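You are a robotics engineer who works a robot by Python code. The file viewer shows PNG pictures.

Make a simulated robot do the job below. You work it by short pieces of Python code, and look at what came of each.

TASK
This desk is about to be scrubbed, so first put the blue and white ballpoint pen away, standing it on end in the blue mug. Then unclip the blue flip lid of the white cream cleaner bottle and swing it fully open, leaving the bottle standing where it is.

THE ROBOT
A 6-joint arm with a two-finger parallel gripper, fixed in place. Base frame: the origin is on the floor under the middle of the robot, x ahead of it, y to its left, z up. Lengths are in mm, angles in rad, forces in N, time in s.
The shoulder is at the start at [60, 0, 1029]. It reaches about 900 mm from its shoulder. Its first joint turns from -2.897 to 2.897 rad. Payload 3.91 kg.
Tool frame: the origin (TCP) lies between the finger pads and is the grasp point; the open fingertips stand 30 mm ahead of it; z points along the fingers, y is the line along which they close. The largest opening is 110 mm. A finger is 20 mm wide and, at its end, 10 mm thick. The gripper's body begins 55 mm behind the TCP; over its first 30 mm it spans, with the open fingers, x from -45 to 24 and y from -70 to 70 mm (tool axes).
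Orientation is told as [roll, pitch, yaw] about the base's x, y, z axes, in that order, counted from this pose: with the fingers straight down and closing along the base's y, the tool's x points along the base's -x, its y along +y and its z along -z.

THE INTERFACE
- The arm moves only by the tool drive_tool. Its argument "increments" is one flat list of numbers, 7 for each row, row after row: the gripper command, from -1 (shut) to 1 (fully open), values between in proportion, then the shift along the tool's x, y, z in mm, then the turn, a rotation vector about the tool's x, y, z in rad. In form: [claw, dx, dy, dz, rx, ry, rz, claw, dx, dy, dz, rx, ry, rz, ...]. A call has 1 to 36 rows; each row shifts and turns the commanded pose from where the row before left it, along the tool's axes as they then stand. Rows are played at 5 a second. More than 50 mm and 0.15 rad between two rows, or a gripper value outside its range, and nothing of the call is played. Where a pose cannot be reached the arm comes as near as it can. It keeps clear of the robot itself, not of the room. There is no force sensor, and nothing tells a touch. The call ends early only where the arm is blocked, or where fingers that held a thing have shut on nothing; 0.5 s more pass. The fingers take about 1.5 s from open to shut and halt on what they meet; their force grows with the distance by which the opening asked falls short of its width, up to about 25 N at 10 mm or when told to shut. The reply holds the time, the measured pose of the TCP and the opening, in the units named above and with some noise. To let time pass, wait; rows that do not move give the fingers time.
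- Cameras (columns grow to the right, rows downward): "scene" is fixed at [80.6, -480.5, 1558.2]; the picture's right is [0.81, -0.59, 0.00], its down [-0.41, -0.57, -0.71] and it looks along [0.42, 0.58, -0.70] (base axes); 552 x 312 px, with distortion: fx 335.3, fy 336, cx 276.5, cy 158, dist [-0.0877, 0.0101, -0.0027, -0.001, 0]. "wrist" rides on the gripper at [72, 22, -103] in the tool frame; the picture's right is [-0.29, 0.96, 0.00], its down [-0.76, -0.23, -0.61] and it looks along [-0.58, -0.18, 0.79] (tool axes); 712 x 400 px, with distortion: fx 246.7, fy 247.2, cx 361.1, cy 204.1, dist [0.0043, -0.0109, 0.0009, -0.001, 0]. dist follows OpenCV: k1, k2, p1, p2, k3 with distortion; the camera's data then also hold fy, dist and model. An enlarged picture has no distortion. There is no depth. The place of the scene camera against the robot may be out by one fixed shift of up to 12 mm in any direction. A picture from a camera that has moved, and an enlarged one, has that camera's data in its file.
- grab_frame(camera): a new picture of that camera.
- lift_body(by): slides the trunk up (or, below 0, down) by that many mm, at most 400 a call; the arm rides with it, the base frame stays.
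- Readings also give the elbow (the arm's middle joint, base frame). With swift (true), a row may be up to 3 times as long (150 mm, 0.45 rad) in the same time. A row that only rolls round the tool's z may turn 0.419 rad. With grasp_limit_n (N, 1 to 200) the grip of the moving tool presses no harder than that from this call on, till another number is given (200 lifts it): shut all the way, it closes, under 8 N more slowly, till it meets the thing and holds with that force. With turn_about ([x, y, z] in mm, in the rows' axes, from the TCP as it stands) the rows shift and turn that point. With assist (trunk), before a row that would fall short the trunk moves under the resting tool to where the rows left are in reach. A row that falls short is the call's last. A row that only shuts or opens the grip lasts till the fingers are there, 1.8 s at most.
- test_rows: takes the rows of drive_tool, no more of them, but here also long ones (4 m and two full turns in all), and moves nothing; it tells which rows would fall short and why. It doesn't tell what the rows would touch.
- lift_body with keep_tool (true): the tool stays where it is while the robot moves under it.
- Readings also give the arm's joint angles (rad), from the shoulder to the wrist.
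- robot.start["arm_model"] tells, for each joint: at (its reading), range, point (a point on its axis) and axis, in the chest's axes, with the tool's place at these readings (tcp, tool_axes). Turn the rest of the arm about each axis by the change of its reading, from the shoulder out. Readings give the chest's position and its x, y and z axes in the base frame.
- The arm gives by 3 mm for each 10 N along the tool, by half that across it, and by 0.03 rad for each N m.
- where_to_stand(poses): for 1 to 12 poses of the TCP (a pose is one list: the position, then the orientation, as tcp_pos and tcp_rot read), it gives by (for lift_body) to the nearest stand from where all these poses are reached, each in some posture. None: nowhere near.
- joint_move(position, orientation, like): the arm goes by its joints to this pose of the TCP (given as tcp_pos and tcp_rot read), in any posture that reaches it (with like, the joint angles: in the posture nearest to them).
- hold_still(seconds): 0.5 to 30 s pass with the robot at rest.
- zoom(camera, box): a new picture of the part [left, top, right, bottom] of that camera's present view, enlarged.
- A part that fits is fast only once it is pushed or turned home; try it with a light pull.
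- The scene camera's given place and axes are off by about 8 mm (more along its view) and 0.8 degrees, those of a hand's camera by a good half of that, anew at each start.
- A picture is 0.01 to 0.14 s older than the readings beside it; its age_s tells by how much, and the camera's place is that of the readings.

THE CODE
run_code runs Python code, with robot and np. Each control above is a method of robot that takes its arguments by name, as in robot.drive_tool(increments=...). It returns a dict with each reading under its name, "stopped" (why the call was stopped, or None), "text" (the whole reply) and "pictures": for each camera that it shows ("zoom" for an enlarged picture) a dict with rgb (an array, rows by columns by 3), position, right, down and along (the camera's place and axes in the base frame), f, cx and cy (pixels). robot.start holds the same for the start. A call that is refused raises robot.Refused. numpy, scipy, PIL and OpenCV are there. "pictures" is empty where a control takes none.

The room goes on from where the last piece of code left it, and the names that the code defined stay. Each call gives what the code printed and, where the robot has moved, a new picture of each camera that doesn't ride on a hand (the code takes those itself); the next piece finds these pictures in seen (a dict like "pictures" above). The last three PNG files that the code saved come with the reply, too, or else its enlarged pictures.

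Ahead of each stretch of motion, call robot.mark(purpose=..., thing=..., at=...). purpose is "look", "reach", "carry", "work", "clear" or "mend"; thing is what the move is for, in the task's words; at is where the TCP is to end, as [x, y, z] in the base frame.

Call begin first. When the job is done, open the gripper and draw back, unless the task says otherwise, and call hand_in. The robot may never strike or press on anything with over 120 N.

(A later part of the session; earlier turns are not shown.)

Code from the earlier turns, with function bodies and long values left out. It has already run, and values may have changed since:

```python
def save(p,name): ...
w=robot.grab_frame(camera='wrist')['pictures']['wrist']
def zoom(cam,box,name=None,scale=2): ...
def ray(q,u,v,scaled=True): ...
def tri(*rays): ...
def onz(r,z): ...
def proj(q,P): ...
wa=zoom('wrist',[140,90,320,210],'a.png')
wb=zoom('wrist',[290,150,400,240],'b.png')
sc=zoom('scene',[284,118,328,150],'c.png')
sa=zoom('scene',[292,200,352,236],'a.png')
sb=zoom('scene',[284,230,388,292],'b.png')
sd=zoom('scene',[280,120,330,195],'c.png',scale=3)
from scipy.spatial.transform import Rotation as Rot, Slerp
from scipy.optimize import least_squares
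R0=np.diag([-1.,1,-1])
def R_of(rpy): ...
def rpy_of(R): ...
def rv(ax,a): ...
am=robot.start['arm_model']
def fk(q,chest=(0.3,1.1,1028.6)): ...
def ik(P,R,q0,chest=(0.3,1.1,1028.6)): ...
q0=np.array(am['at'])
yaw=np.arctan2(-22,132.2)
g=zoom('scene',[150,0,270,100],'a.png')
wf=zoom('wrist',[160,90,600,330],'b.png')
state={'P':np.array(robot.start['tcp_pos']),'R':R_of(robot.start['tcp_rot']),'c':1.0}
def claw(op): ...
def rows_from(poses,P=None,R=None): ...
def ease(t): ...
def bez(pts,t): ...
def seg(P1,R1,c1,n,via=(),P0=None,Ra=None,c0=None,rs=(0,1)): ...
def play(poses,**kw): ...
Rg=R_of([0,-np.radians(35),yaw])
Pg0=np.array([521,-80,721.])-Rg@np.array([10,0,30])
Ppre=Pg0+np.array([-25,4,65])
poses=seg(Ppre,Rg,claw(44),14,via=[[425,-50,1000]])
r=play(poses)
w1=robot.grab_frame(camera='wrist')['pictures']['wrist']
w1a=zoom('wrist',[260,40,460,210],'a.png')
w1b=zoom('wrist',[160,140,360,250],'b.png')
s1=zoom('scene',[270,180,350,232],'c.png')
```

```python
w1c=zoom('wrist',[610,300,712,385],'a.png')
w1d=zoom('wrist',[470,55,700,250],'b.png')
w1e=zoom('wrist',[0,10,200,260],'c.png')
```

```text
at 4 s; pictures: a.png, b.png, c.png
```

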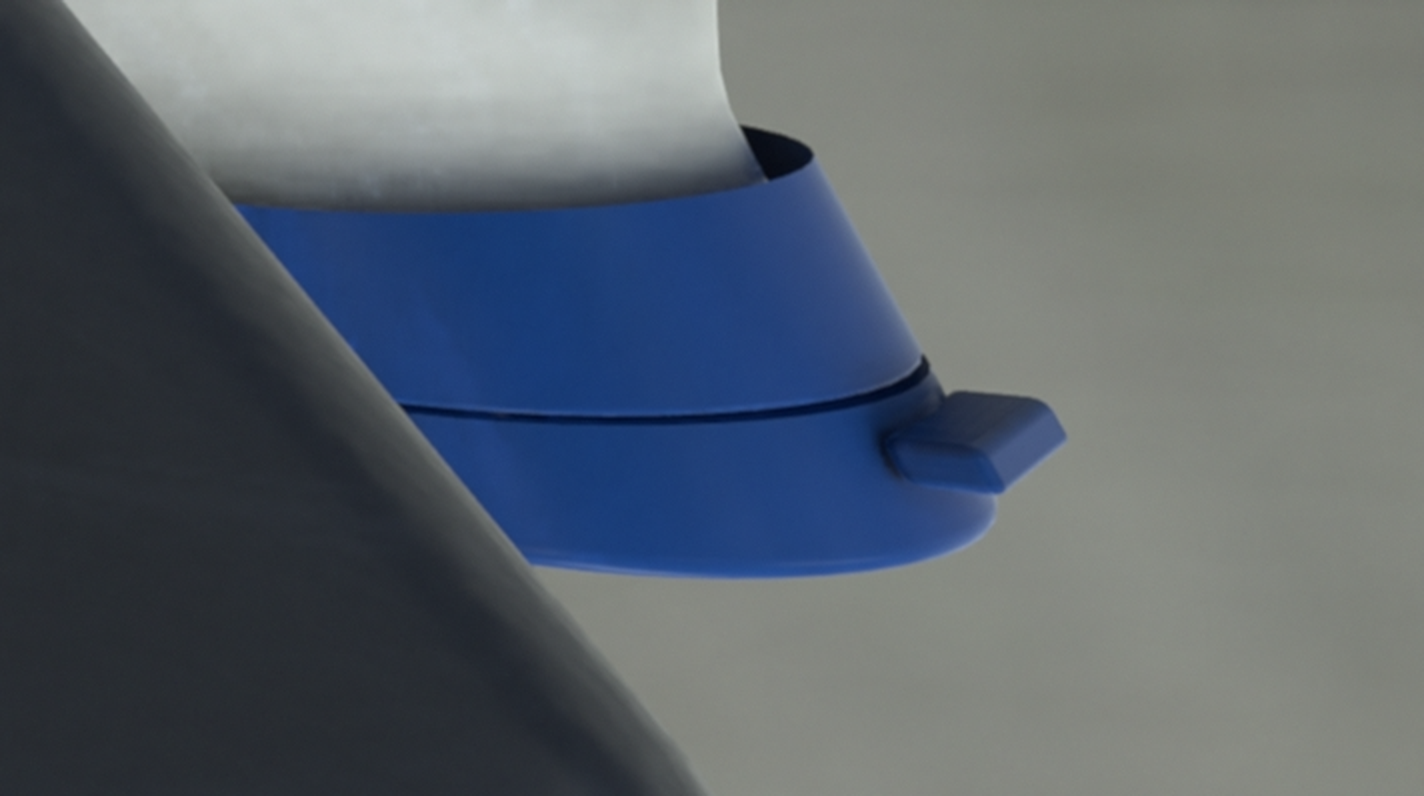

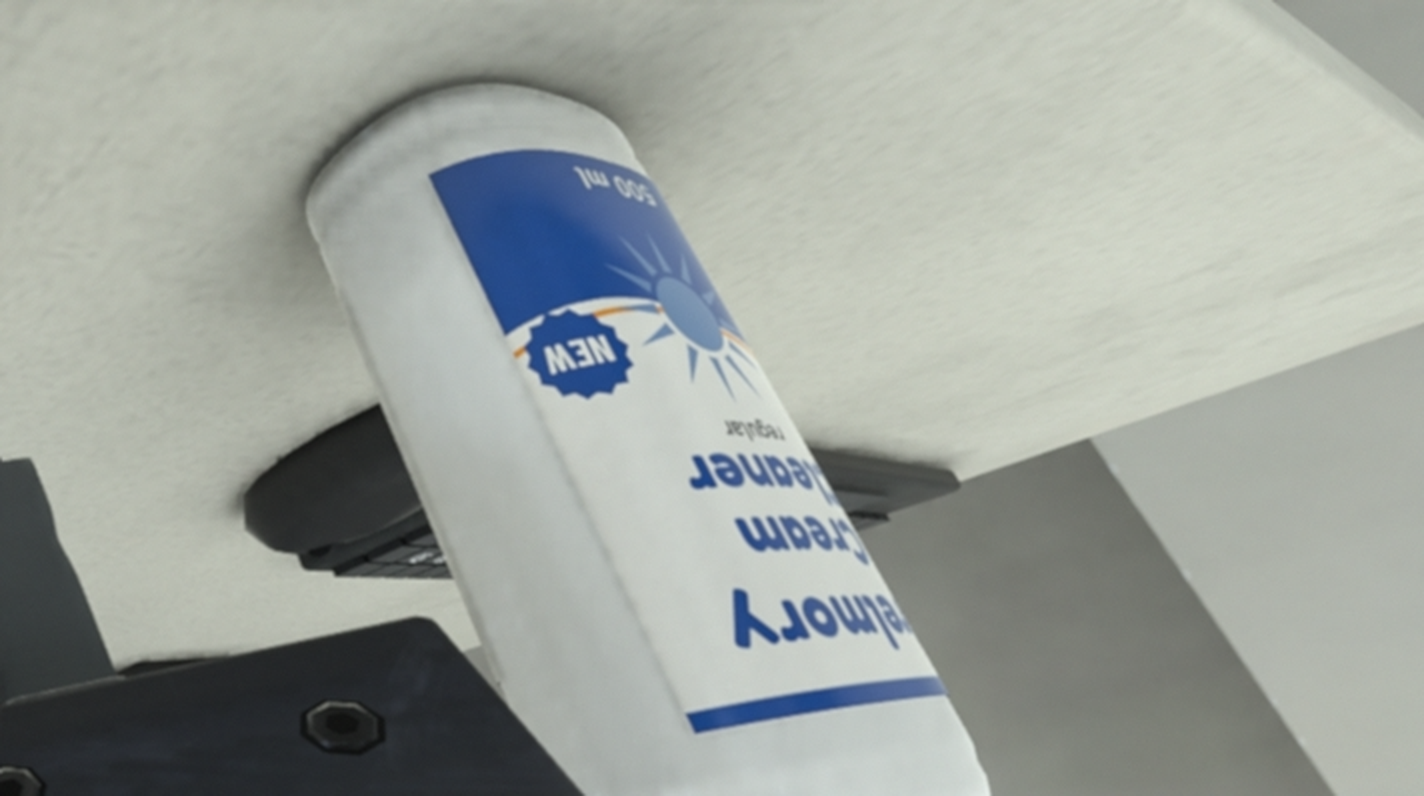

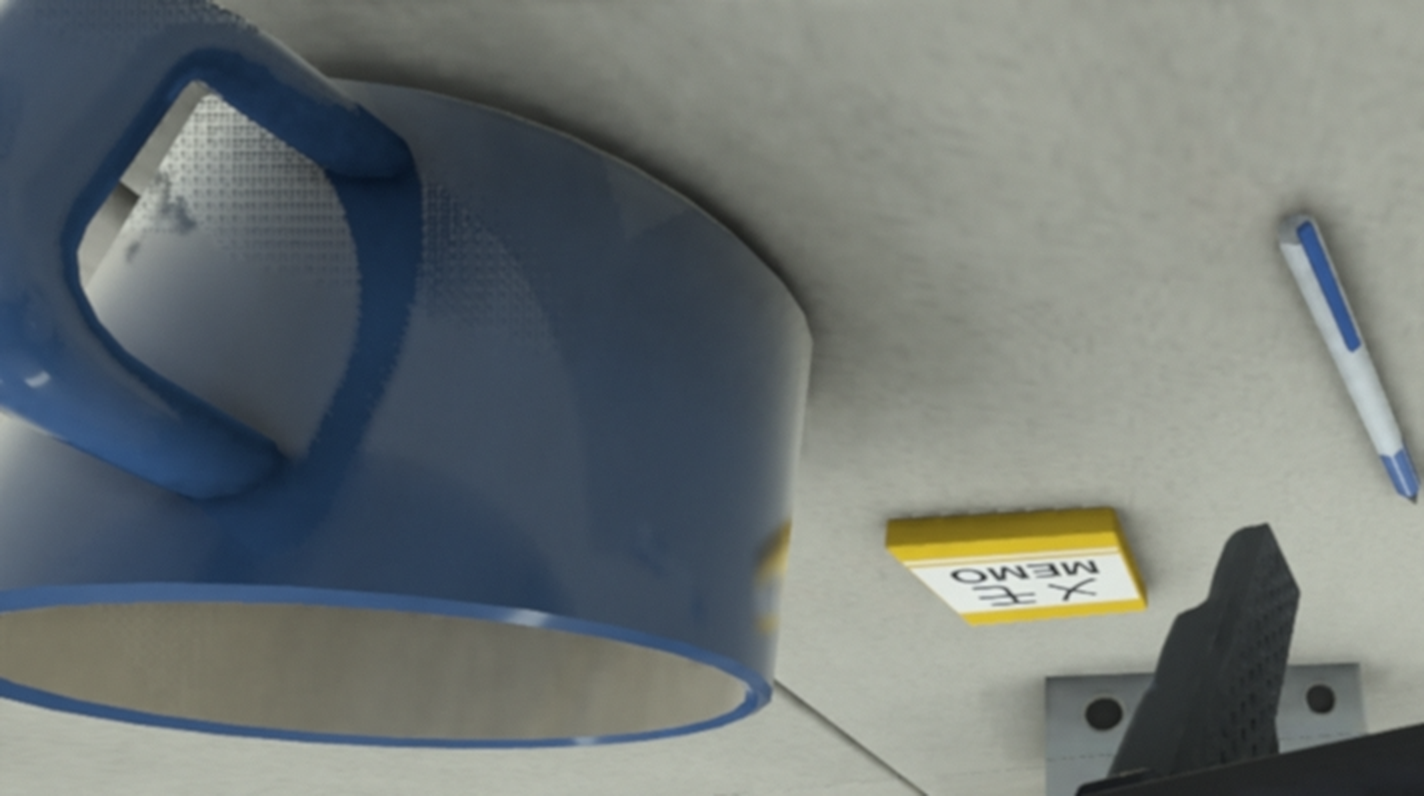

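```python
r0=robot.start; r1=state['last']
TP={0:(np.array(r0['tcp_pos']),R_of(r0['tcp_rot'])),1:(np.array(r1['tcp_pos']),R_of(r1['tcp_rot']))}
for q in (w,wa,wb,wf): q['view']=0
for q in (w1,w1a,w1b,w1c,w1d,w1e): q['view']=1
for q in (w,wa,wb,wf,w1,w1a,w1b,w1c): print(q['position'],q['along'])
obs={
'tip':[(sa,881,159),(wa,1092,653),(w1a,751,559)],
'end':[(sa,219,455),(w1a,555,109)],
'clipf':[(sa,393,343),(wa,1011,428),(w1a,654,305)],
'clipn':[(sa,193,429),(wa,975,325),(w1a,568,105)],
'mA':[(sb,718,101),(wa,781,619),(w1b,744,272)],
'mB':[(sb,863,92),(wa,783,707),(w1b,793,384)],
'mC':[(sb,934,320),(wa,591,667),(w1b,343,421)],
'mD':[(sb,779,331),(wa,582,576),(w1b,219,308)],
'mbot1':[(wa,794,571),(w1b,727,154)],
'mbot2':[(sb,720,359),(wa,592,527),(w1b,165,186)],
'lab':[(sd,749,809),(wb,593,94),(w1d,429,175)],
'line':[(sd,770,490),(wb,540,331),(w1d,695,732)],
'tabF':[(sc,412,231),(wb,724,588),(w1c,1067,436)],
'tabN':[(sc,402,291),(wb,659,567),(w1c,1001,492)],
}
fobs=[(wf,354,303,0,(10,-55,30),1),(wf,397,374,0,(-10,-55,30),1),(wf,917,142,0,(10,55,30),1),(wf,924,238,0,(-10,55,30),.5),
(w1a,510,592,1,(10,-21.9,30),1),(w1a,562,706,1,(-10,-21.9,30),1),(w1a,840,499,1,(10,21.9,30),1),
(g,541,452,0,(10,55,30),1),(g,581,440,0,(-10,55,30),1),(s1,626,440,1,(0,-25,30),.4)]
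def corr(q,x):
    q=dict(q);M=np.array([q['right'],q['down'],q['along']]).T;p=np.array(q['position'],float)
    if 'view' in q:
        p=p+M@x[6:9];M=M@Rot.from_rotvec(x[9:12]).as_matrix()
        v=q['view']
        if 18+6*v<=len(x):
            d=x[12+6*v:18+6*v];dR=Rot.from_rotvec(d[3:]).as_matrix();p=TP[v][0]+d[:3]+dR@(p-TP[v][0]);M=dR@M
    else:
        p=p+x[0:3];M=M@Rot.from_rotvec(x[3:6]).as_matrix()
    q['position']=p;q['right'],q['down'],q['along']=M.T
    return q
def toolpt(v,pt,x):
    d=x[12+6*v:18+6*v] if 18+6*v<=len(x) else np.zeros(6)
    return TP[v][0]+d[:3]+Rot.from_rotvec(d[3:]).as_matrix()@TP[v][1]@np.array(pt,float)
def BA():
    names=list(obs);nv=len(TP);nc=12+6*nv
    X0=np.r_[np.zeros(nc),np.concatenate([tri(*[ray(*o) for o in obs[n]])[0] for n in names])]
    sig=np.r_[[8]*3,[.012]*3,[3.5]*3,[.007]*3,([.5]*3+[.002]*3)*nv]
    def f(X):
        x=X[:nc];res=list(x/sig)
        for i,n in enumerate(names):
            P=X[nc+3*i:nc+3*i+3]
            for q,u,v in obs[n]:
                res+=list((proj(corr(q,x),P)-[u,v])/(q['f']*q.get('scale',1))/(.0012 if 'view' in q else .0007))
        for q,u,v,vw,pt,wt in fobs:
            res+=list(wt*(proj(corr(q,x),toolpt(vw,pt,x))-[u,v])/(q['f']*q.get('scale',1))/(.003 if 'view' in q else .001))
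        return np.array(res)
    s=least_squares(f,X0,x_scale=np.r_[sig,np.ones(3*len(names))],loss='soft_l1')
    C=np.sqrt(np.diag(np.linalg.inv(s.jac.T@s.jac)))
    print('cost',s.cost,'max',np.abs(s.fun).max(),'cams',s.x[:12])
    pts={n:s.x[nc+3*i:nc+3*i+3] for i,n in enumerate(names)}
    for i,n in enumerate(names): print(n,pts[n].round(1),C[nc+3*i:nc+3*i+3].round(1))
    return s.x[:nc],pts
X,pts=BA()
```

```text
[ 330.9  188.8 1255.7] [ 0.581 -0.176 -0.794]
[ 330.9  188.8 1255.7] [ 0.581 -0.176 -0.794]
[ 330.9  188.8 1255.7] [ 0.581 -0.176 -0.794]
[ 330.9  188.8 1255.7] [ 0.581 -0.176 -0.794]
[372.4 -32.6 858.6] [ 0.892 -0.322 -0.318]
[372.4 -32.6 858.6] [ 0.892 -0.322 -0.318]
[372.4 -32.6 858.6] [ 0.892 -0.322 -0.318]
[372.4 -32.6 858.6] [ 0.892 -0.322 -0.318]
cost 21.78956366295233 max 2.4007203924936706 cams [ 3.684  0.146 -9.318  0.005  0.008  0.014  3.01   2.757 -2.122  0.004
 -0.006  0.001]
tip [ 615.6 -100.6  723.8] [1.6 1.  1.2]
end [482.4 -76.8 723.5] [1.4 0.8 1.4]
clipf [517.7 -80.  729.1] [1.5 0.8 1.2]
clipn [479.1 -73.4 728.3] [1.3 0.8 1.3]
mA [ 562.3 -204.1  731.4] [1.5 1.2 1.1]
mB [ 598.3 -227.4  731.6] [1.5 1.2 1.2]
mC [ 559.6 -287.7  731.3] [1.5 1.4 1.2]
mD [ 523.3 -264.3  731.1] [1.4 1.3 1.2]
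mbot1 [ 549.3 -194.5  720.3] [1.8 1.6 1.5]
mbot2 [ 510.3 -257.1  719.4] [1.4 1.3 1.2]
lab [566.3  44.5 741.2] [1.5 0.8 1. ]
line [566.3  44.1 854.5] [1.1 0.7 0.8]
tabF [589.4  83.9 929.2] [1.  0.8 0.9]
tabN [579.5  74.1 929.2] [1.1 0.8 0.9]
at 4 s; pictures: none, as the robot has not moved
```

```python
d=pts['tip']-pts['end'];yaw=np.arctan2(d[1],d[0]);e=np.array([np.cos(yaw),np.sin(yaw),0])
Rg=R_of([0,-np.radians(35),yaw])
corner=pts['end']+40*e;corner[2]=720.3
Pg=corner-Rg@np.array([10,0,30])
robot.mark(purpose='reach',thing='blue and white ballpoint pen',at=[float(x) for x in Pg])
r=play(seg(Pg,Rg,claw(30),7))
def addview(r,*qs):
    v=len(TP);TP[v]=(np.array(r['tcp_pos']),R_of(r['tcp_rot']))
    for q in qs:q['view']=v
    return v
w2a=zoom('wrist',[280,70,440,220],'a.png');w2b=zoom('wrist',[100,150,330,300],'b.png');w2d=zoom('wrist',[480,100,712,330],'c.png')
addview(r,w2a,w2b,w2d)
for n in ('end','clipf','clipn','tip'): print(n,proj(corr(w2a,X),pts[n]))
```

```text
stopped None t 5.7 pos [512.7, -82.9, 750.6] rot [0.001, -0.614, -0.179] open 31.7 q [0.182, 0.997, 0.0, 1.902, -0.007, -0.374, 0.005] chest [1.6, 0.3, 1028.6]
cmd [512.877 -82.285 750.61 ] [ 0.    -0.611 -0.177]
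end [552.752 272.052]
clipf [704.669 500.622]
clipn [575.58  282.939]
tip [823.078 714.817]
at 6 s; pictures: scene, a.png, b.png, c.png
```

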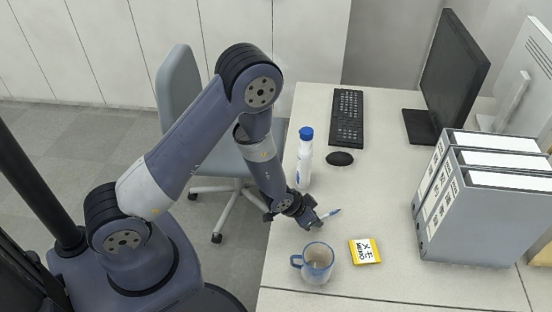

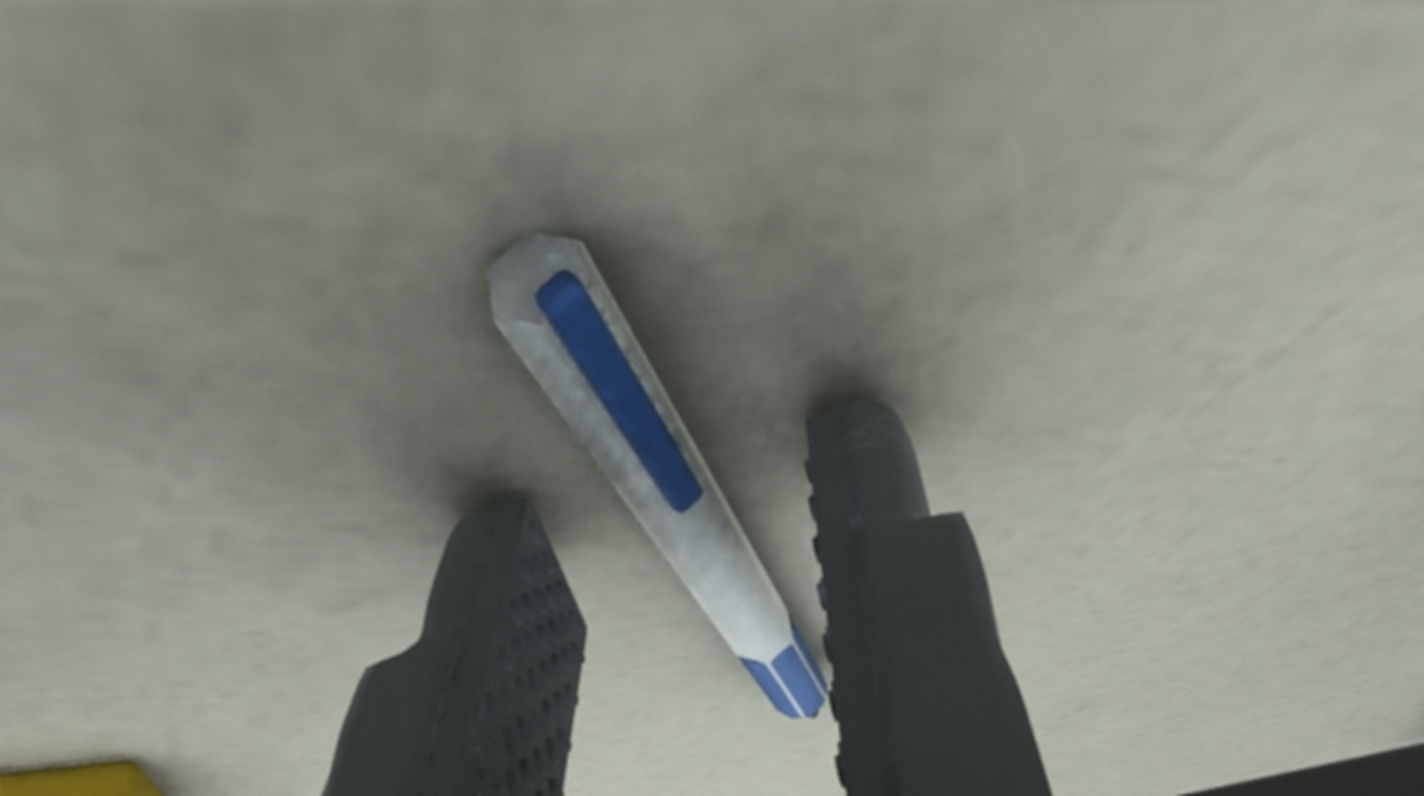

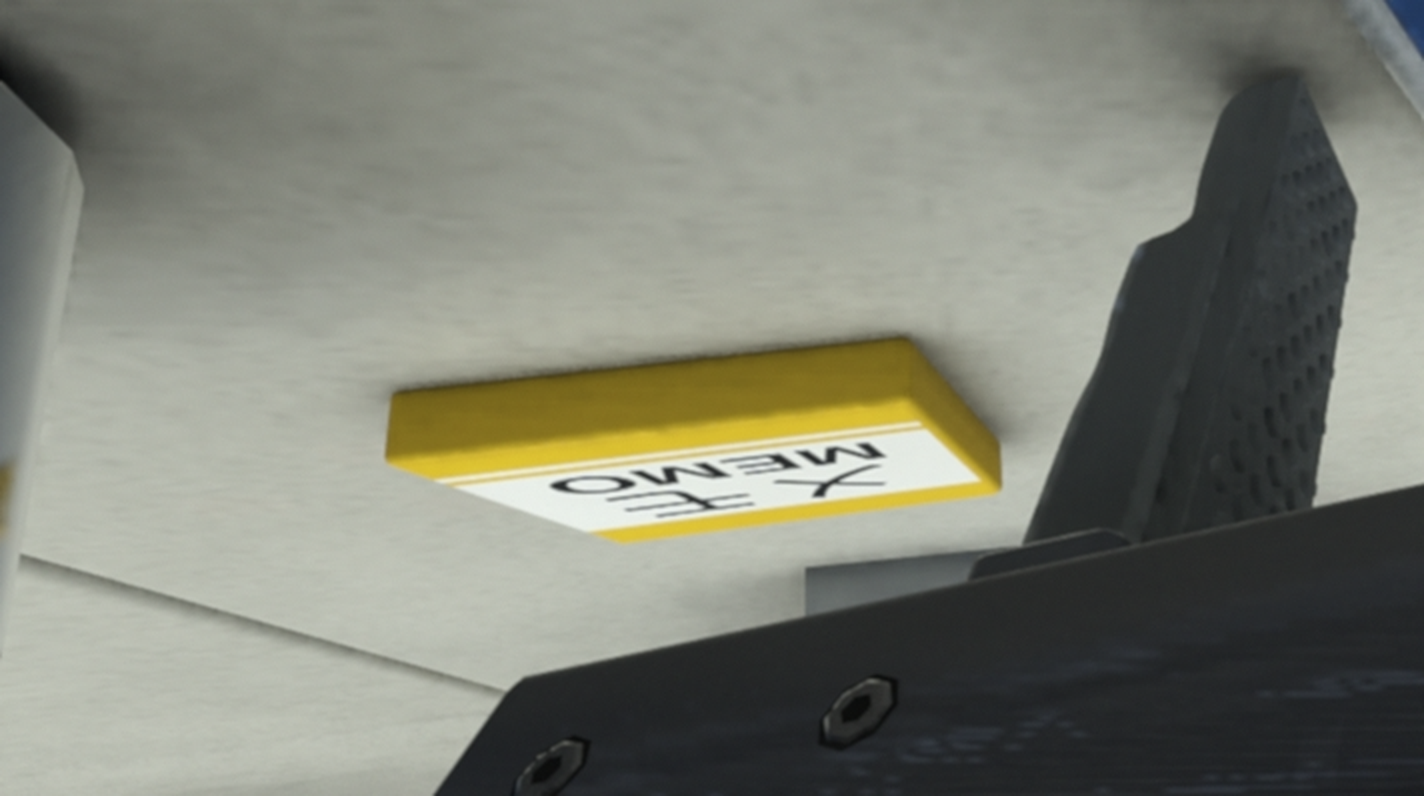

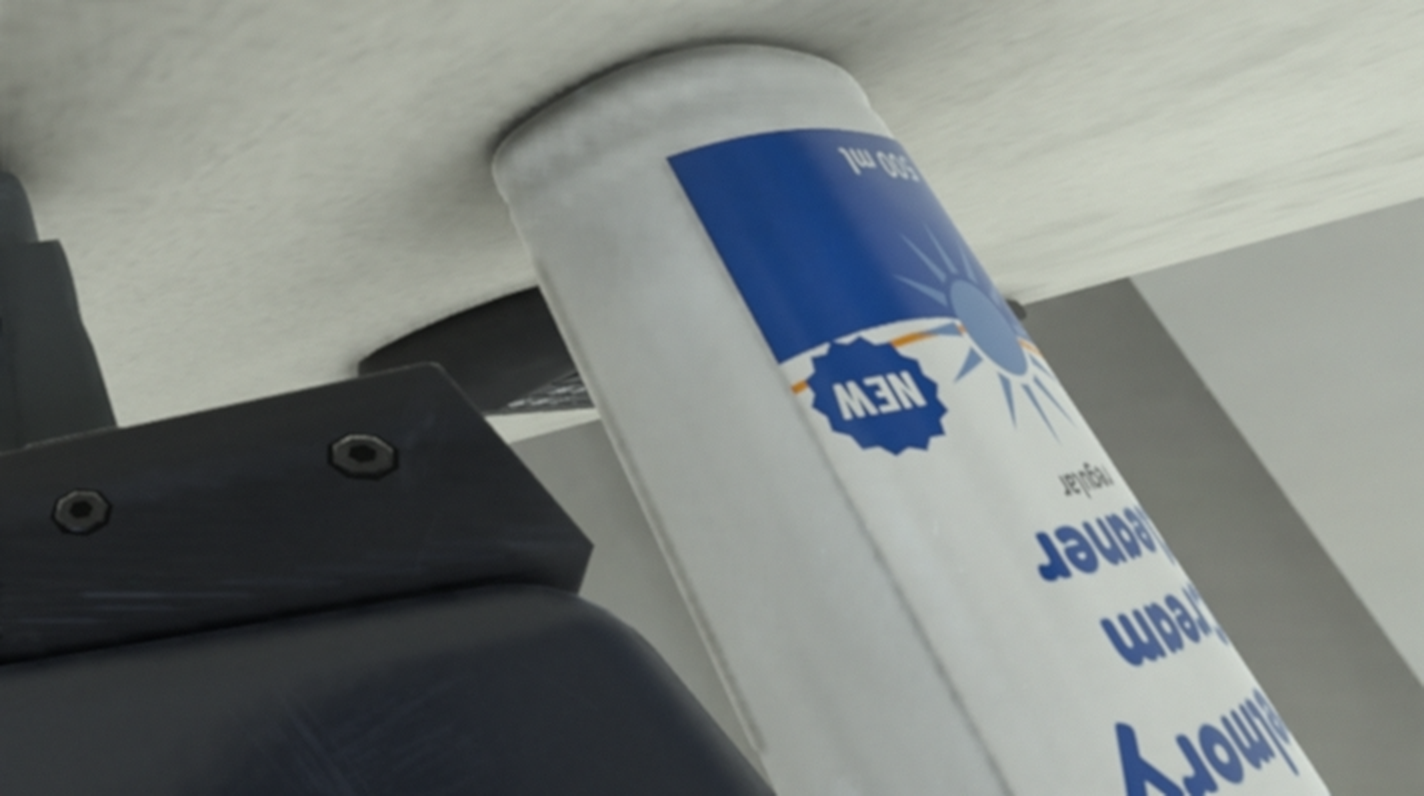

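```python
obs['end'].append((w2a,539,279));obs['clipf'].append((w2a,689,501));obs['clipn'].append((w2a,559,290))
obs['mA'].append((w2b,925,429));obs['mB'].append((w2b,979,482));obs['mC'].append((w2b,588,532));obs['mD'].append((w2b,451,486))
obs['mbot1'].append((w2b,907,337));obs['mbot2'].append((w2b,393,393));obs['lab'].append((w2d,667,157))
fobs+=[(w2a,529,496,2,(10,-15.8,30),.7),(w2a,587,627,2,(-10,-15.8,30),.7),(w2a,806,417,2,(10,15.8,30),.7)]
X,pts=BA()
print('corner',toolpt(2,(10,0,30),X))
rim=[(sb,215,256),(sb,530,256),(sb,373,113),(sb,370,399),(sb,259,158),(sb,485,357),(sb,262,358),(sb,484,155),
(wa,227,300),(wa,310,227),(wa,522,405),(wa,440,481),(wa,290,419),(wa,460,289),
(w1e,150,594),(w1e,530,622),(w1e,772,692),(w1e,500,748),(w1e,200,733)]
def circ_fit(data,x0):
    th=np.linspace(0,2*np.pi,3000)
    def f(p):
        C=np.c_[p[0]+p[3]*np.cos(th),p[1]+p[3]*np.sin(th),np.full_like(th,p[2])];res=[]
        for q,u,v in data:
            o,d=ray(corr(q,X),u,v);res.append(np.linalg.norm(np.cross(C-o,d),axis=1).min())
        return res
    s=least_squares(f,x0,diff_step=1e-4);return s.x,s.fun.round(1)
mug,res=circ_fit(rim,[414,-208,810,40]);print(mug,res)
```

```text
cost 29.885156171456543 max 2.515960243275533 cams [ 1.696  0.776 -7.84   0.004  0.011  0.013  3.369  2.566 -2.046  0.002
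 -0.007  0.001]
tip [ 616.4 -101.9  723.4] [1.5 1.1 1. ]
end [482.7 -77.6 723.5] [1.1 0.9 1. ]
clipf [518.4 -81.3 728.5] [1.2 0.9 0.9]
clipn [479.4 -74.3 728.2] [1.1 0.9 1. ]
mA [ 562.7 -205.5  731.1] [1.3 1.3 0.9]
mB [ 598.8 -228.9  731.5] [1.3 1.3 0.9]
mC [ 560.2 -289.2  731.1] [1.3 1.5 0.9]
mD [ 523.6 -265.7  730.9] [1.2 1.4 0.9]
mbot1 [ 550.3 -196.2  719.6] [1.4 1.5 1. ]
mbot2 [ 510.6 -258.5  719.3] [1.2 1.4 1. ]
lab [567.6  43.8 740.1] [1.3 0.9 0.8]
line [567.1  43.4 854.1] [1.  0.8 0.7]
tabF [590.2  83.3 928.8] [0.9 0.8 0.8]
tabN [580.3  73.6 928.9] [1.  0.8 0.8]
corner [521.56  -83.939 720.576]
[ 415.549 -208.64   809.564   39.767] [0.  0.2 0.1 0.4 2.  1.2 1.8 1.7 0.5 0.1 0.6 0.4 0.6 0.9 0.7 1.1 0.2 0.2
 0.2]
at 6 s; pictures: none, as the robot has not moved
```

```python
r=play([(Pg+np.array([0,-.6,-.3]),Rg,-1.0)],grasp_limit_n=20)
w3=zoom('wrist',[280,70,440,220],'a.png')
Rm=R_of([0,np.radians(55-13),0.78])
tip_t=Rg.T@(pts['tip']-state['P']);end_t=Rg.T@(pts['end']-state['P']);print(tip_t,end_t)
tip_t[1]=0;end_t[1]=0
lean=-np.array([np.cos(.78),np.sin(.78),0])
Pover=np.array([mug[0],mug[1],838])+6*lean-Rm@tip_t
poses=seg(Pover,Rm,-1,17,via=[[510,-84,880],[460,-160,965]],rs=(0.1,1))
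print(robot.test_rows(increments=rows_from(poses))['text'])
for p,R,c in poses: print((p+R@tip_t).round(),(p+R@[0,70,-70]).round(),(p+R@[0,0,-205]).round())
```

```text
stopped None t 6.6 pos [513.6, -82.8, 750.7] rot [-0.002, -0.614, -0.176] open 9.3 q [0.182, 0.997, 0.0, 1.899, -0.005, -0.367, 0.0] chest [1.4, 0.4, 1028.6]
cmd [512.877 -82.885 750.31 ] [ 0.    -0.611 -0.177]
[-70.836  -0.491  82.407] [40.477 -0.13   4.349]
every row is in reach
[ 616. -102.  737.] [485.  -7. 821.] [397. -63. 931.]
[ 615. -102.  752.] [484.  -8. 837.] [398. -64. 949.]
[ 612. -102.  765.] [483. -11. 856.] [405. -67. 973.]
[ 607. -102.  778.] [481. -15. 876.] [ 414.  -71. 1000.]
[ 600. -104.  790.] [478. -20. 897.] [ 424.  -76. 1027.]
[ 590. -107.  802.] [474. -27. 917.] [ 435.  -82. 1053.]
[ 577. -113.  812.] [468. -35. 936.] [ 447.  -88. 1077.]
[ 563. -120.  821.] [462. -45. 953.] [ 459.  -94. 1097.]
[ 546. -129.  829.] [455. -56. 969.] [ 470. -100. 1113.]
[ 527. -139.  834.] [447. -67. 981.] [ 481. -104. 1125.]
[ 508. -151.  838.] [439. -78. 991.] [ 490. -108. 1131.]
[ 488. -163.  841.] [431. -89. 997.] [ 497. -111. 1132.]
[ 469. -175.  842.] [ 422. -100. 1001.] [ 503. -113. 1129.]
[ 451. -186.  842.] [ 415. -109. 1003.] [ 507. -114. 1123.]
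[ 435. -197.  841.] [ 408. -117. 1002.] [ 509. -115. 1116.]
[ 422. -206.  840.] [ 402. -123. 1001.] [ 510. -115. 1107.]
[ 411. -213.  838.] [ 397. -128.  999.] [ 511. -115. 1099.]
at 7 s; pictures: scene, a.png
```

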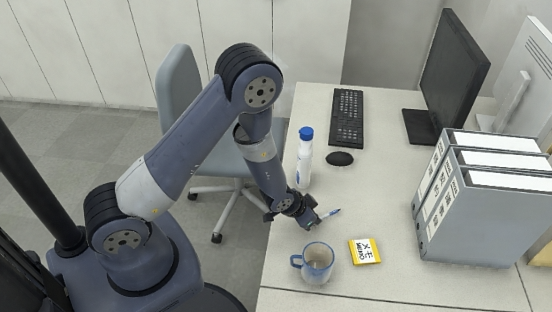

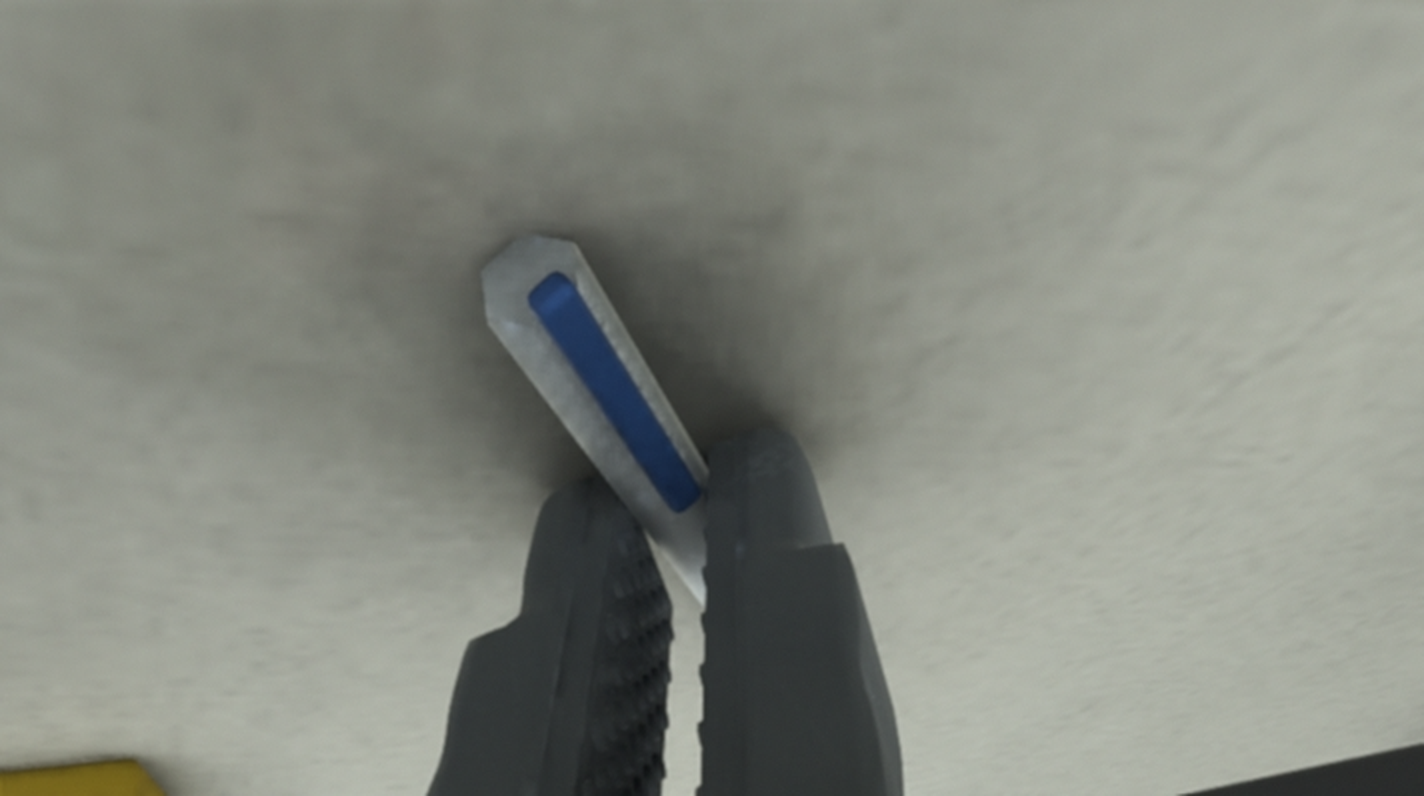

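```python
robot.mark(purpose='carry',thing='blue and white ballpoint pen',at=[float(x) for x in Pover-np.array([0,0,110])])
r=play(poses)
w4=robot.grab_frame(camera='wrist')['pictures']['wrist']; save(w4,'w.png')
w4a=zoom('wrist',[280,70,440,220],'a.png');addview(r,w4,w4a)
s4=zoom('scene',[250,190,390,295],'b.png')
v=len(TP)-1
print(proj(corr(s4,X),toolpt(v,tip_t,X)),proj(corr(s4,X),toolpt(v,end_t,X)))
```

```text
stopped None t 10.4 pos [413.0, -211.8, 947.3] rot [-0.001, 0.734, 0.781] open 9.2 q [0.25, 0.705, 0.0, 1.508, -0.621, 1.398, -0.768] chest [1.5, 0.2, 1028.6]
cmd [ 413.061 -211.101  946.639] [0.    0.733 0.78 ]
[543.285 361.439] [572.535 241.836]
at 10 s; pictures: scene, w.png, a.png, b.png
```

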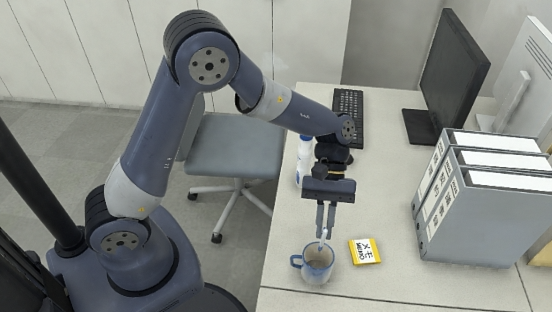

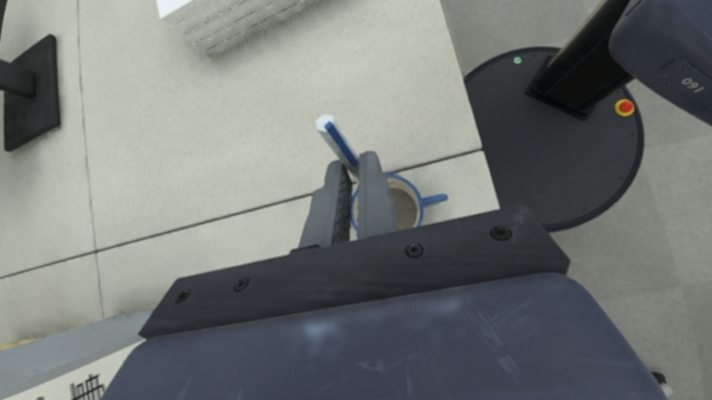

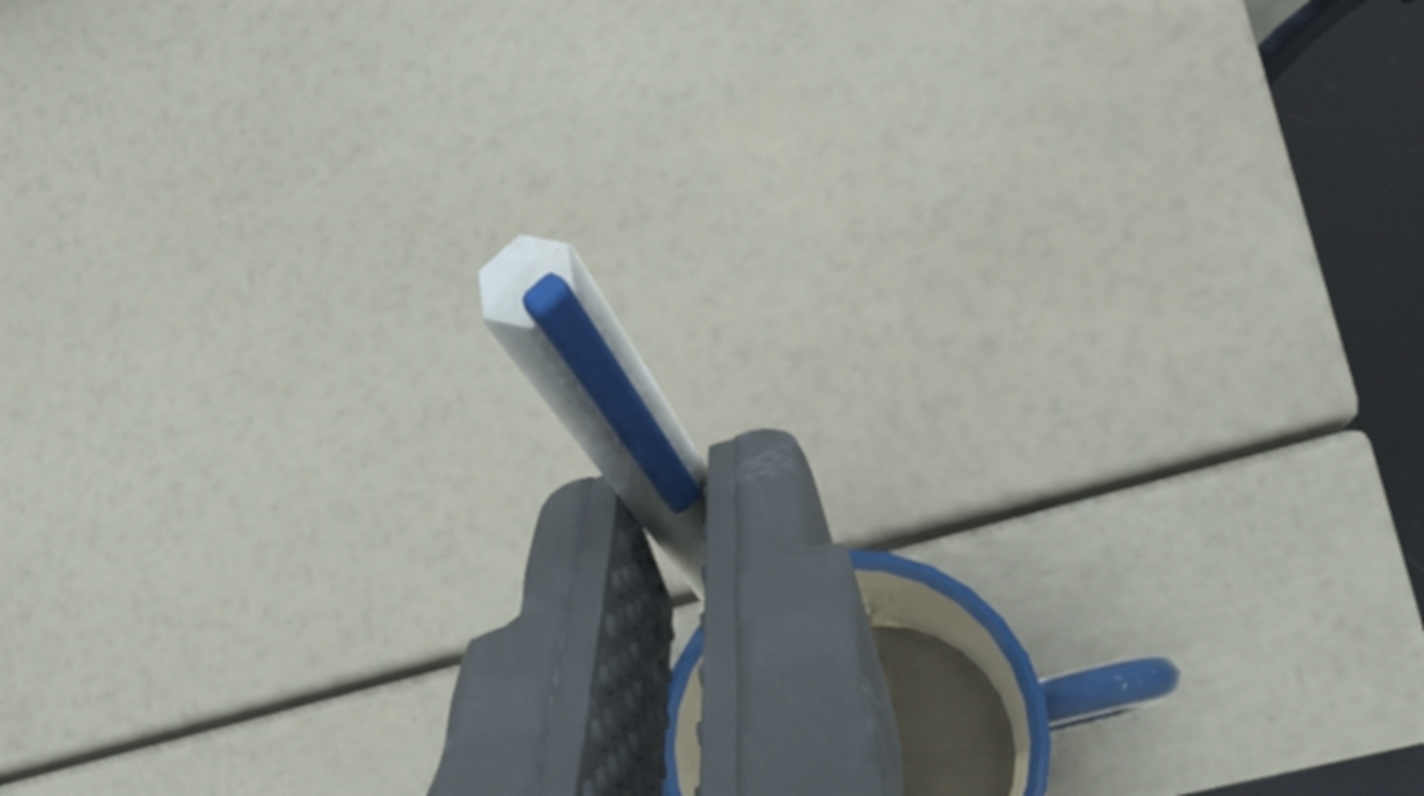

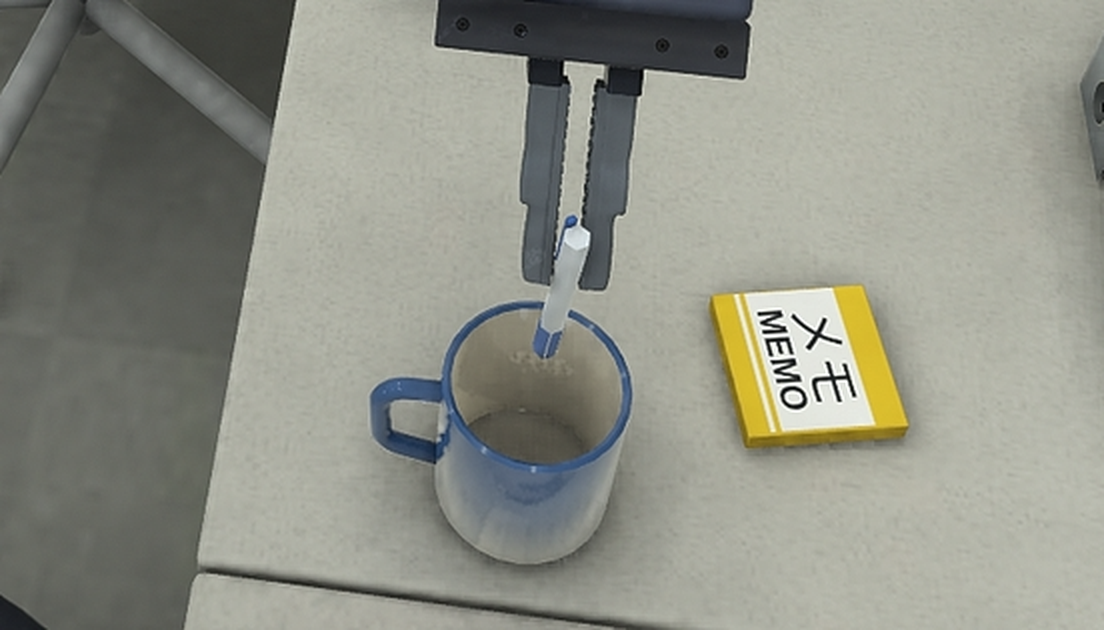

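```python
rim2=rim+[(w4a,860,550),(w4a,980,597),(w4a,1051,740),(w4a,666,730),(w4a,690,645)]
mug,res=circ_fit(rim2,[414,-208,810,40]);print(mug,res)
print(circ_fit([(sb,348,291),(sb,272,312),(sb,420,315),(sb,452,352),(w4a,1014,745),(w4a,900,628),(w4a,980,668)],[415,-208,727,34]))
print(toolpt(v,tip_t,X))
print(tri(ray(corr(s4,X),577,237),ray(corr(w4a,X),527,281)),toolpt(v,end_t,X))
```

```text
[ 415.469 -208.253  809.594   39.536] [0.  0.7 0.1 0.8 2.2 0.6 2.  2.  0.1 0.2 0.6 0.1 0.2 0.7 0.7 1.1 0.1 0.3
 0.4 0.1 0.3 0.  1.6 0.7]
(array([ 416.5  , -208.875,  723.818,   35.244]), array([0.3, 0.7, 0.7, 0.5, 0.1, 0.2, 0.4]))
[ 411.208 -213.692  838.664]
(array([ 392.477, -234.238,  970.552]), [0.1, 0.1]) [ 389.589 -235.012  971.185]
at 10 s; pictures: none, as the robot has not moved
```

```python
Pin=Pover+np.array([0,0.5,-113.3])
robot.mark(purpose='carry',thing='blue and white ballpoint pen',at=[float(x) for x in Pin])
r=play(seg(Pin,Rm,-1,9))
s5=zoom('scene',[270,215,370,295],'a.png')
if r['stopped'] is None:
    robot.mark(purpose='clear',thing='blue and white ballpoint pen',at=[float(x) for x in Pin-50*Rm[:,2]])
    r=play([(Pin,Rm,claw(22))])
s5=zoom('scene',[270,215,370,295],'b.png')
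w5=zoom('wrist',[260,70,480,240],'c.png')
```

```text
stopped None t 12.6 pos [413.8, -210.9, 832.7] rot [-0.002, 0.732, 0.778] open 9.2 q [0.248, 0.942, 0.0, 1.52, -0.663, 1.199, -0.613] chest [1.7, 0.2, 1028.6]
cmd [ 413.061 -210.601  833.339] [0.    0.733 0.78 ]
stopped None t 13.2 pos [414.7, -211.8, 833.7] rot [-0.003, 0.732, 0.778] open 22.0 q [0.25, 0.942, 0.0, 1.518, -0.663, 1.199, -0.614] chest [1.6, 0.2, 1028.6]
cmd [ 413.061 -210.601  833.339] [0.    0.733 0.78 ]
at 13 s; pictures: scene, a.png, b.png, c.png
```

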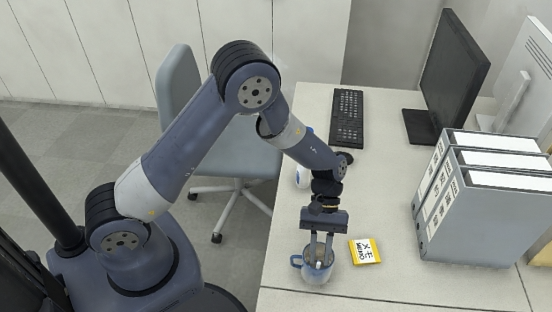

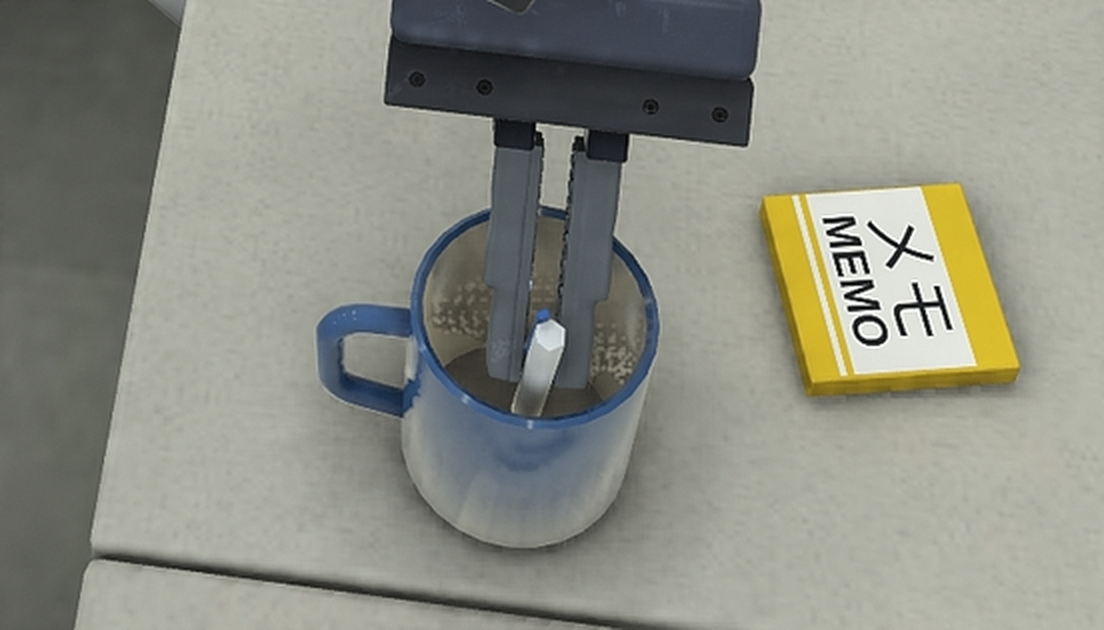

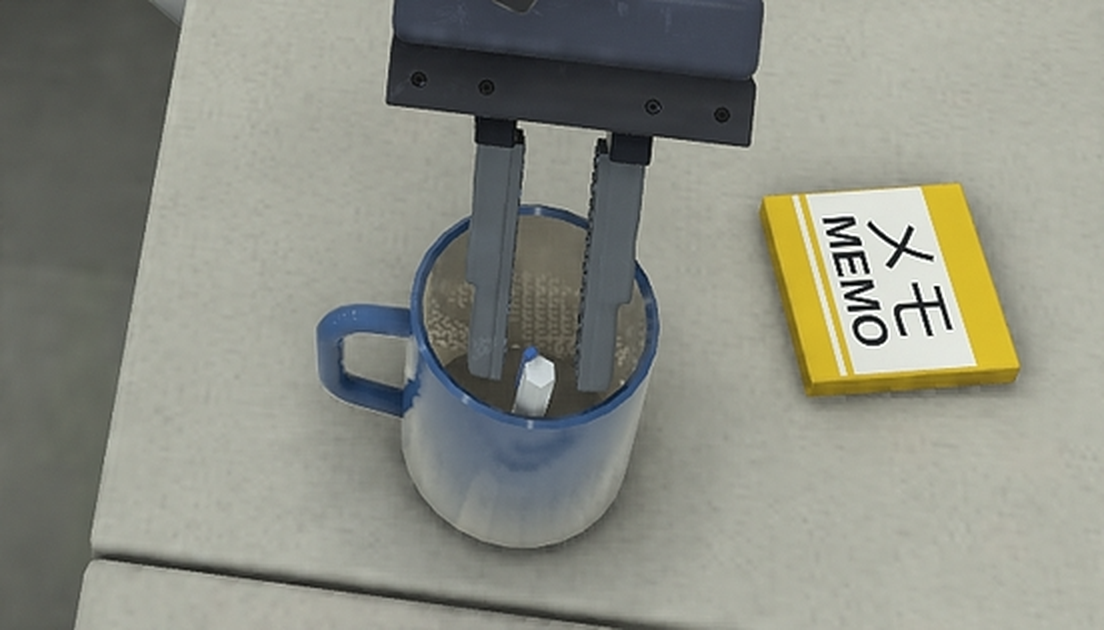

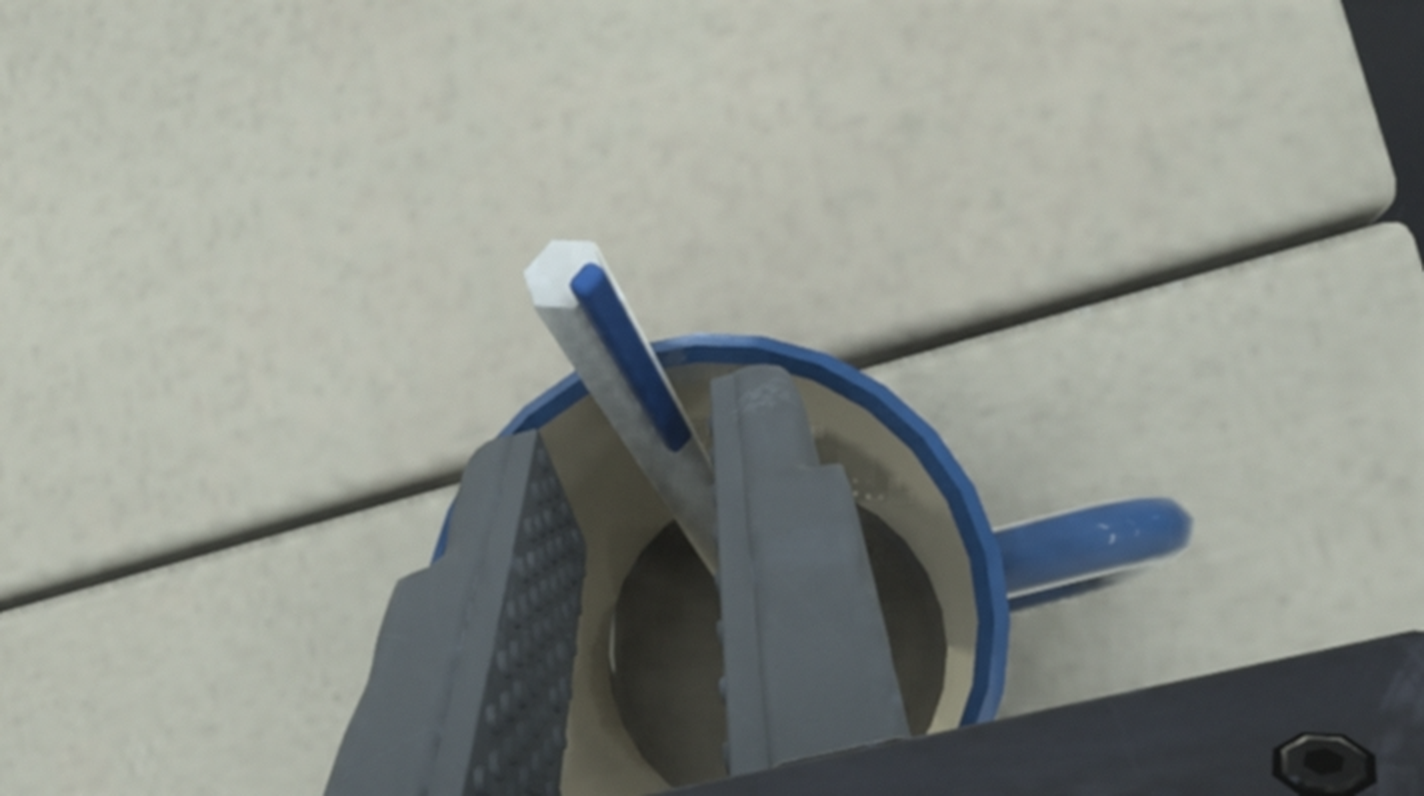

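```python
def circ_fit(data,x0):
    def f(p):
        res=[]
        for q,u,v in data:
            o,d=ray(corr(q,X),u,v)
            th=np.linspace(0,2*np.pi,2000)
            C=np.c_[p[0]+p[3]*np.cos(th),p[1]+p[3]*np.sin(th),np.full_like(th,p[2])]
            i=np.linalg.norm(np.cross(C-o,d),axis=1).argmin()
            n=np.cross([-np.sin(th[i]),np.cos(th[i]),0],d);n/=np.linalg.norm(n)
            res.append((C[i]-o)@n)
        return res
    s=least_squares(f,x0);return s.x,s.fun.round(1)
top=[(sc,560,163),(sc,470,190),(sc,660,188),(sc,701,255),(sc,432,250),(sc,565,331),(wb,650,736),(wb,548,655),(wb,742,665),(wb,645,594),(w1c,740,578),(w1c,560,567),(w1c,930,558),(w1c,997,508)]
seam=[(sc,565,385),(sc,470,358),(sc,660,359),(w1c,420,407),(w1c,650,417),(w1c,850,398),(w1c,922,360),(wb,600,565)]
bot=[(sc,560,456),(sc,425,370),(sc,692,385),(sc,470,434),(sc,650,435),(w1c,260,205),(w1c,500,211),(w1c,720,192),(w1c,814,155),(w1c,750,126),(wb,652,517),(wb,580,541),(wb,725,550)]
for n,d,z in (('top',top,934),('seam',seam,924),('bot',bot,910)): print(n,circ_fit(d,[601,62,z,19]))
```

```text
top (array([601.742,  62.439, 933.781,  19.404]), array([ 0. , -0.5,  0.4,  0.2,  0.4, -0.2, -0.4, -0.1,  0.3,  0.1, -0.2,
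       -0.3,  0.1,  0.4]))
seam (array([600.751,  62.242, 923.949,  19.08 ]), array([-0.1, -0.2,  0. , -0.1,  0. ,  0.1,  0. ,  0.3]))
bot (array([601.59 ,  62.142, 910.445,  19.787]), array([-0.1,  0. ,  0.2,  0.3, -0.2,  0.1,  0. , -0. , -0. ,  0. ,  0.3,
       -0.2, -0.3]))
at 13 s; pictures: none, as the robot has not moved
```

```python
C=np.array([601.5,62.3,924.0]);ly=0.78
k=np.array([np.cos(ly),np.sin(ly),0]);f=np.array([-np.sin(ly),np.cos(ly),0]);Z=np.array([0,0,1.])
def W(s,h,l=0): return C-s*f+h*Z+l*k
al=np.radians(10)
Rl=R_of([-al,0,ly])
Pl=W(-2.2,5.9)-Rl[:,2]*24
Plpre=Pl-Rl[:,2]*32
poses=seg(Plpre,Rl,claw(62),16,via=[Pin-120*Rm[:,2],[520,-40,1030]],rs=(0.12,1))
poses=[(p,R,claw(22+40*np.clip((i-3)/8,0,1))) for i,(p,R,c) in enumerate(poses)]
print(robot.test_rows(increments=rows_from(poses))['text'])
for p,R,c in poses: print((p+R@[0,0,30]).round(),(p+R@[-60,0,-70]).round())
H=W(19.6,0);q=np.array(state['last']['joint angles'])
for th in (0,30,45,55,65):
    Rt=rv(k,np.radians(th));q,c=ik(H+Rt@(Pl-H),Rt@Rl,q);print(th,q,fk(q)[2][5])
robot.mark(purpose='reach',thing='blue flip lid of the cream cleaner bottle',at=[float(x) for x in Pl])
r=play(poses)
w6=robot.grab_frame(camera='wrist')['pictures']['wrist']; save(w6,'w.png')
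w6a=zoom('wrist',[270,100,450,215],'a.png');v6=addview(r,w6,w6a)
s6=zoom('scene',[276,104,336,150],'b.png')
```

```text
every row is in reach
[ 405. -218.  821.] [ 484. -140.  855.]
[ 413. -209.  834.] [ 492. -131.  868.]
[ 423. -197.  848.] [ 501. -119.  886.]
[ 435. -183.  865.] [ 511. -105.  907.]
[ 447. -166.  882.] [521. -89. 930.]
[ 461. -146.  900.] [532. -71. 953.]
[ 475. -124.  917.] [543. -50. 976.]
[ 490. -101.  932.] [554. -29. 998.]
[505. -76. 945.] [ 565.   -6. 1017.]
[520. -51. 956.] [ 575.   17. 1033.]
[535. -27. 962.] [ 586.   39. 1045.]
[550.  -3. 966.] [ 596.   60. 1053.]
[564.  19. 966.] [ 605.   79. 1057.]
[577.  38. 964.] [ 614.   96. 1058.]
[588.  54. 960.] [ 621.  110. 1057.]
[597.  67. 956.] [ 627.  122. 1054.]
0 [-0.178  0.744 -0.     1.239 -0.165  1.066 -0.529] [ 571.995   92.14  1155.421]
30 [-0.006  0.955 -0.     0.854  0.247  1.582 -0.802] [ 659.182    4.005 1155.193]
45 [ 0.058  1.118  0.     0.615  0.412  1.863 -0.81 ] [ 699.769  -37.022 1131.163]
55 [ 0.092  1.249  0.     0.428  0.538  2.053 -0.765] [ 723.784  -61.298 1107.159]
65 [ 0.12   1.41   0.     0.188  0.711  2.247 -0.649] [ 744.501  -82.239 1077.593]
stopped None t 16.9 pos [592.6, 70.7, 985.0] rot [-0.177, 0.005, 0.784] open 62.0 q [-0.187, 0.693, 0.0, 1.216, -0.162, 1.14, -0.536] chest [1.7, 0.8, 1028.6]
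cmd [593.114  70.777 985.049] [-0.175  0.     0.78 ]
at 17 s; pictures: scene, w.png, a.png, b.png
```

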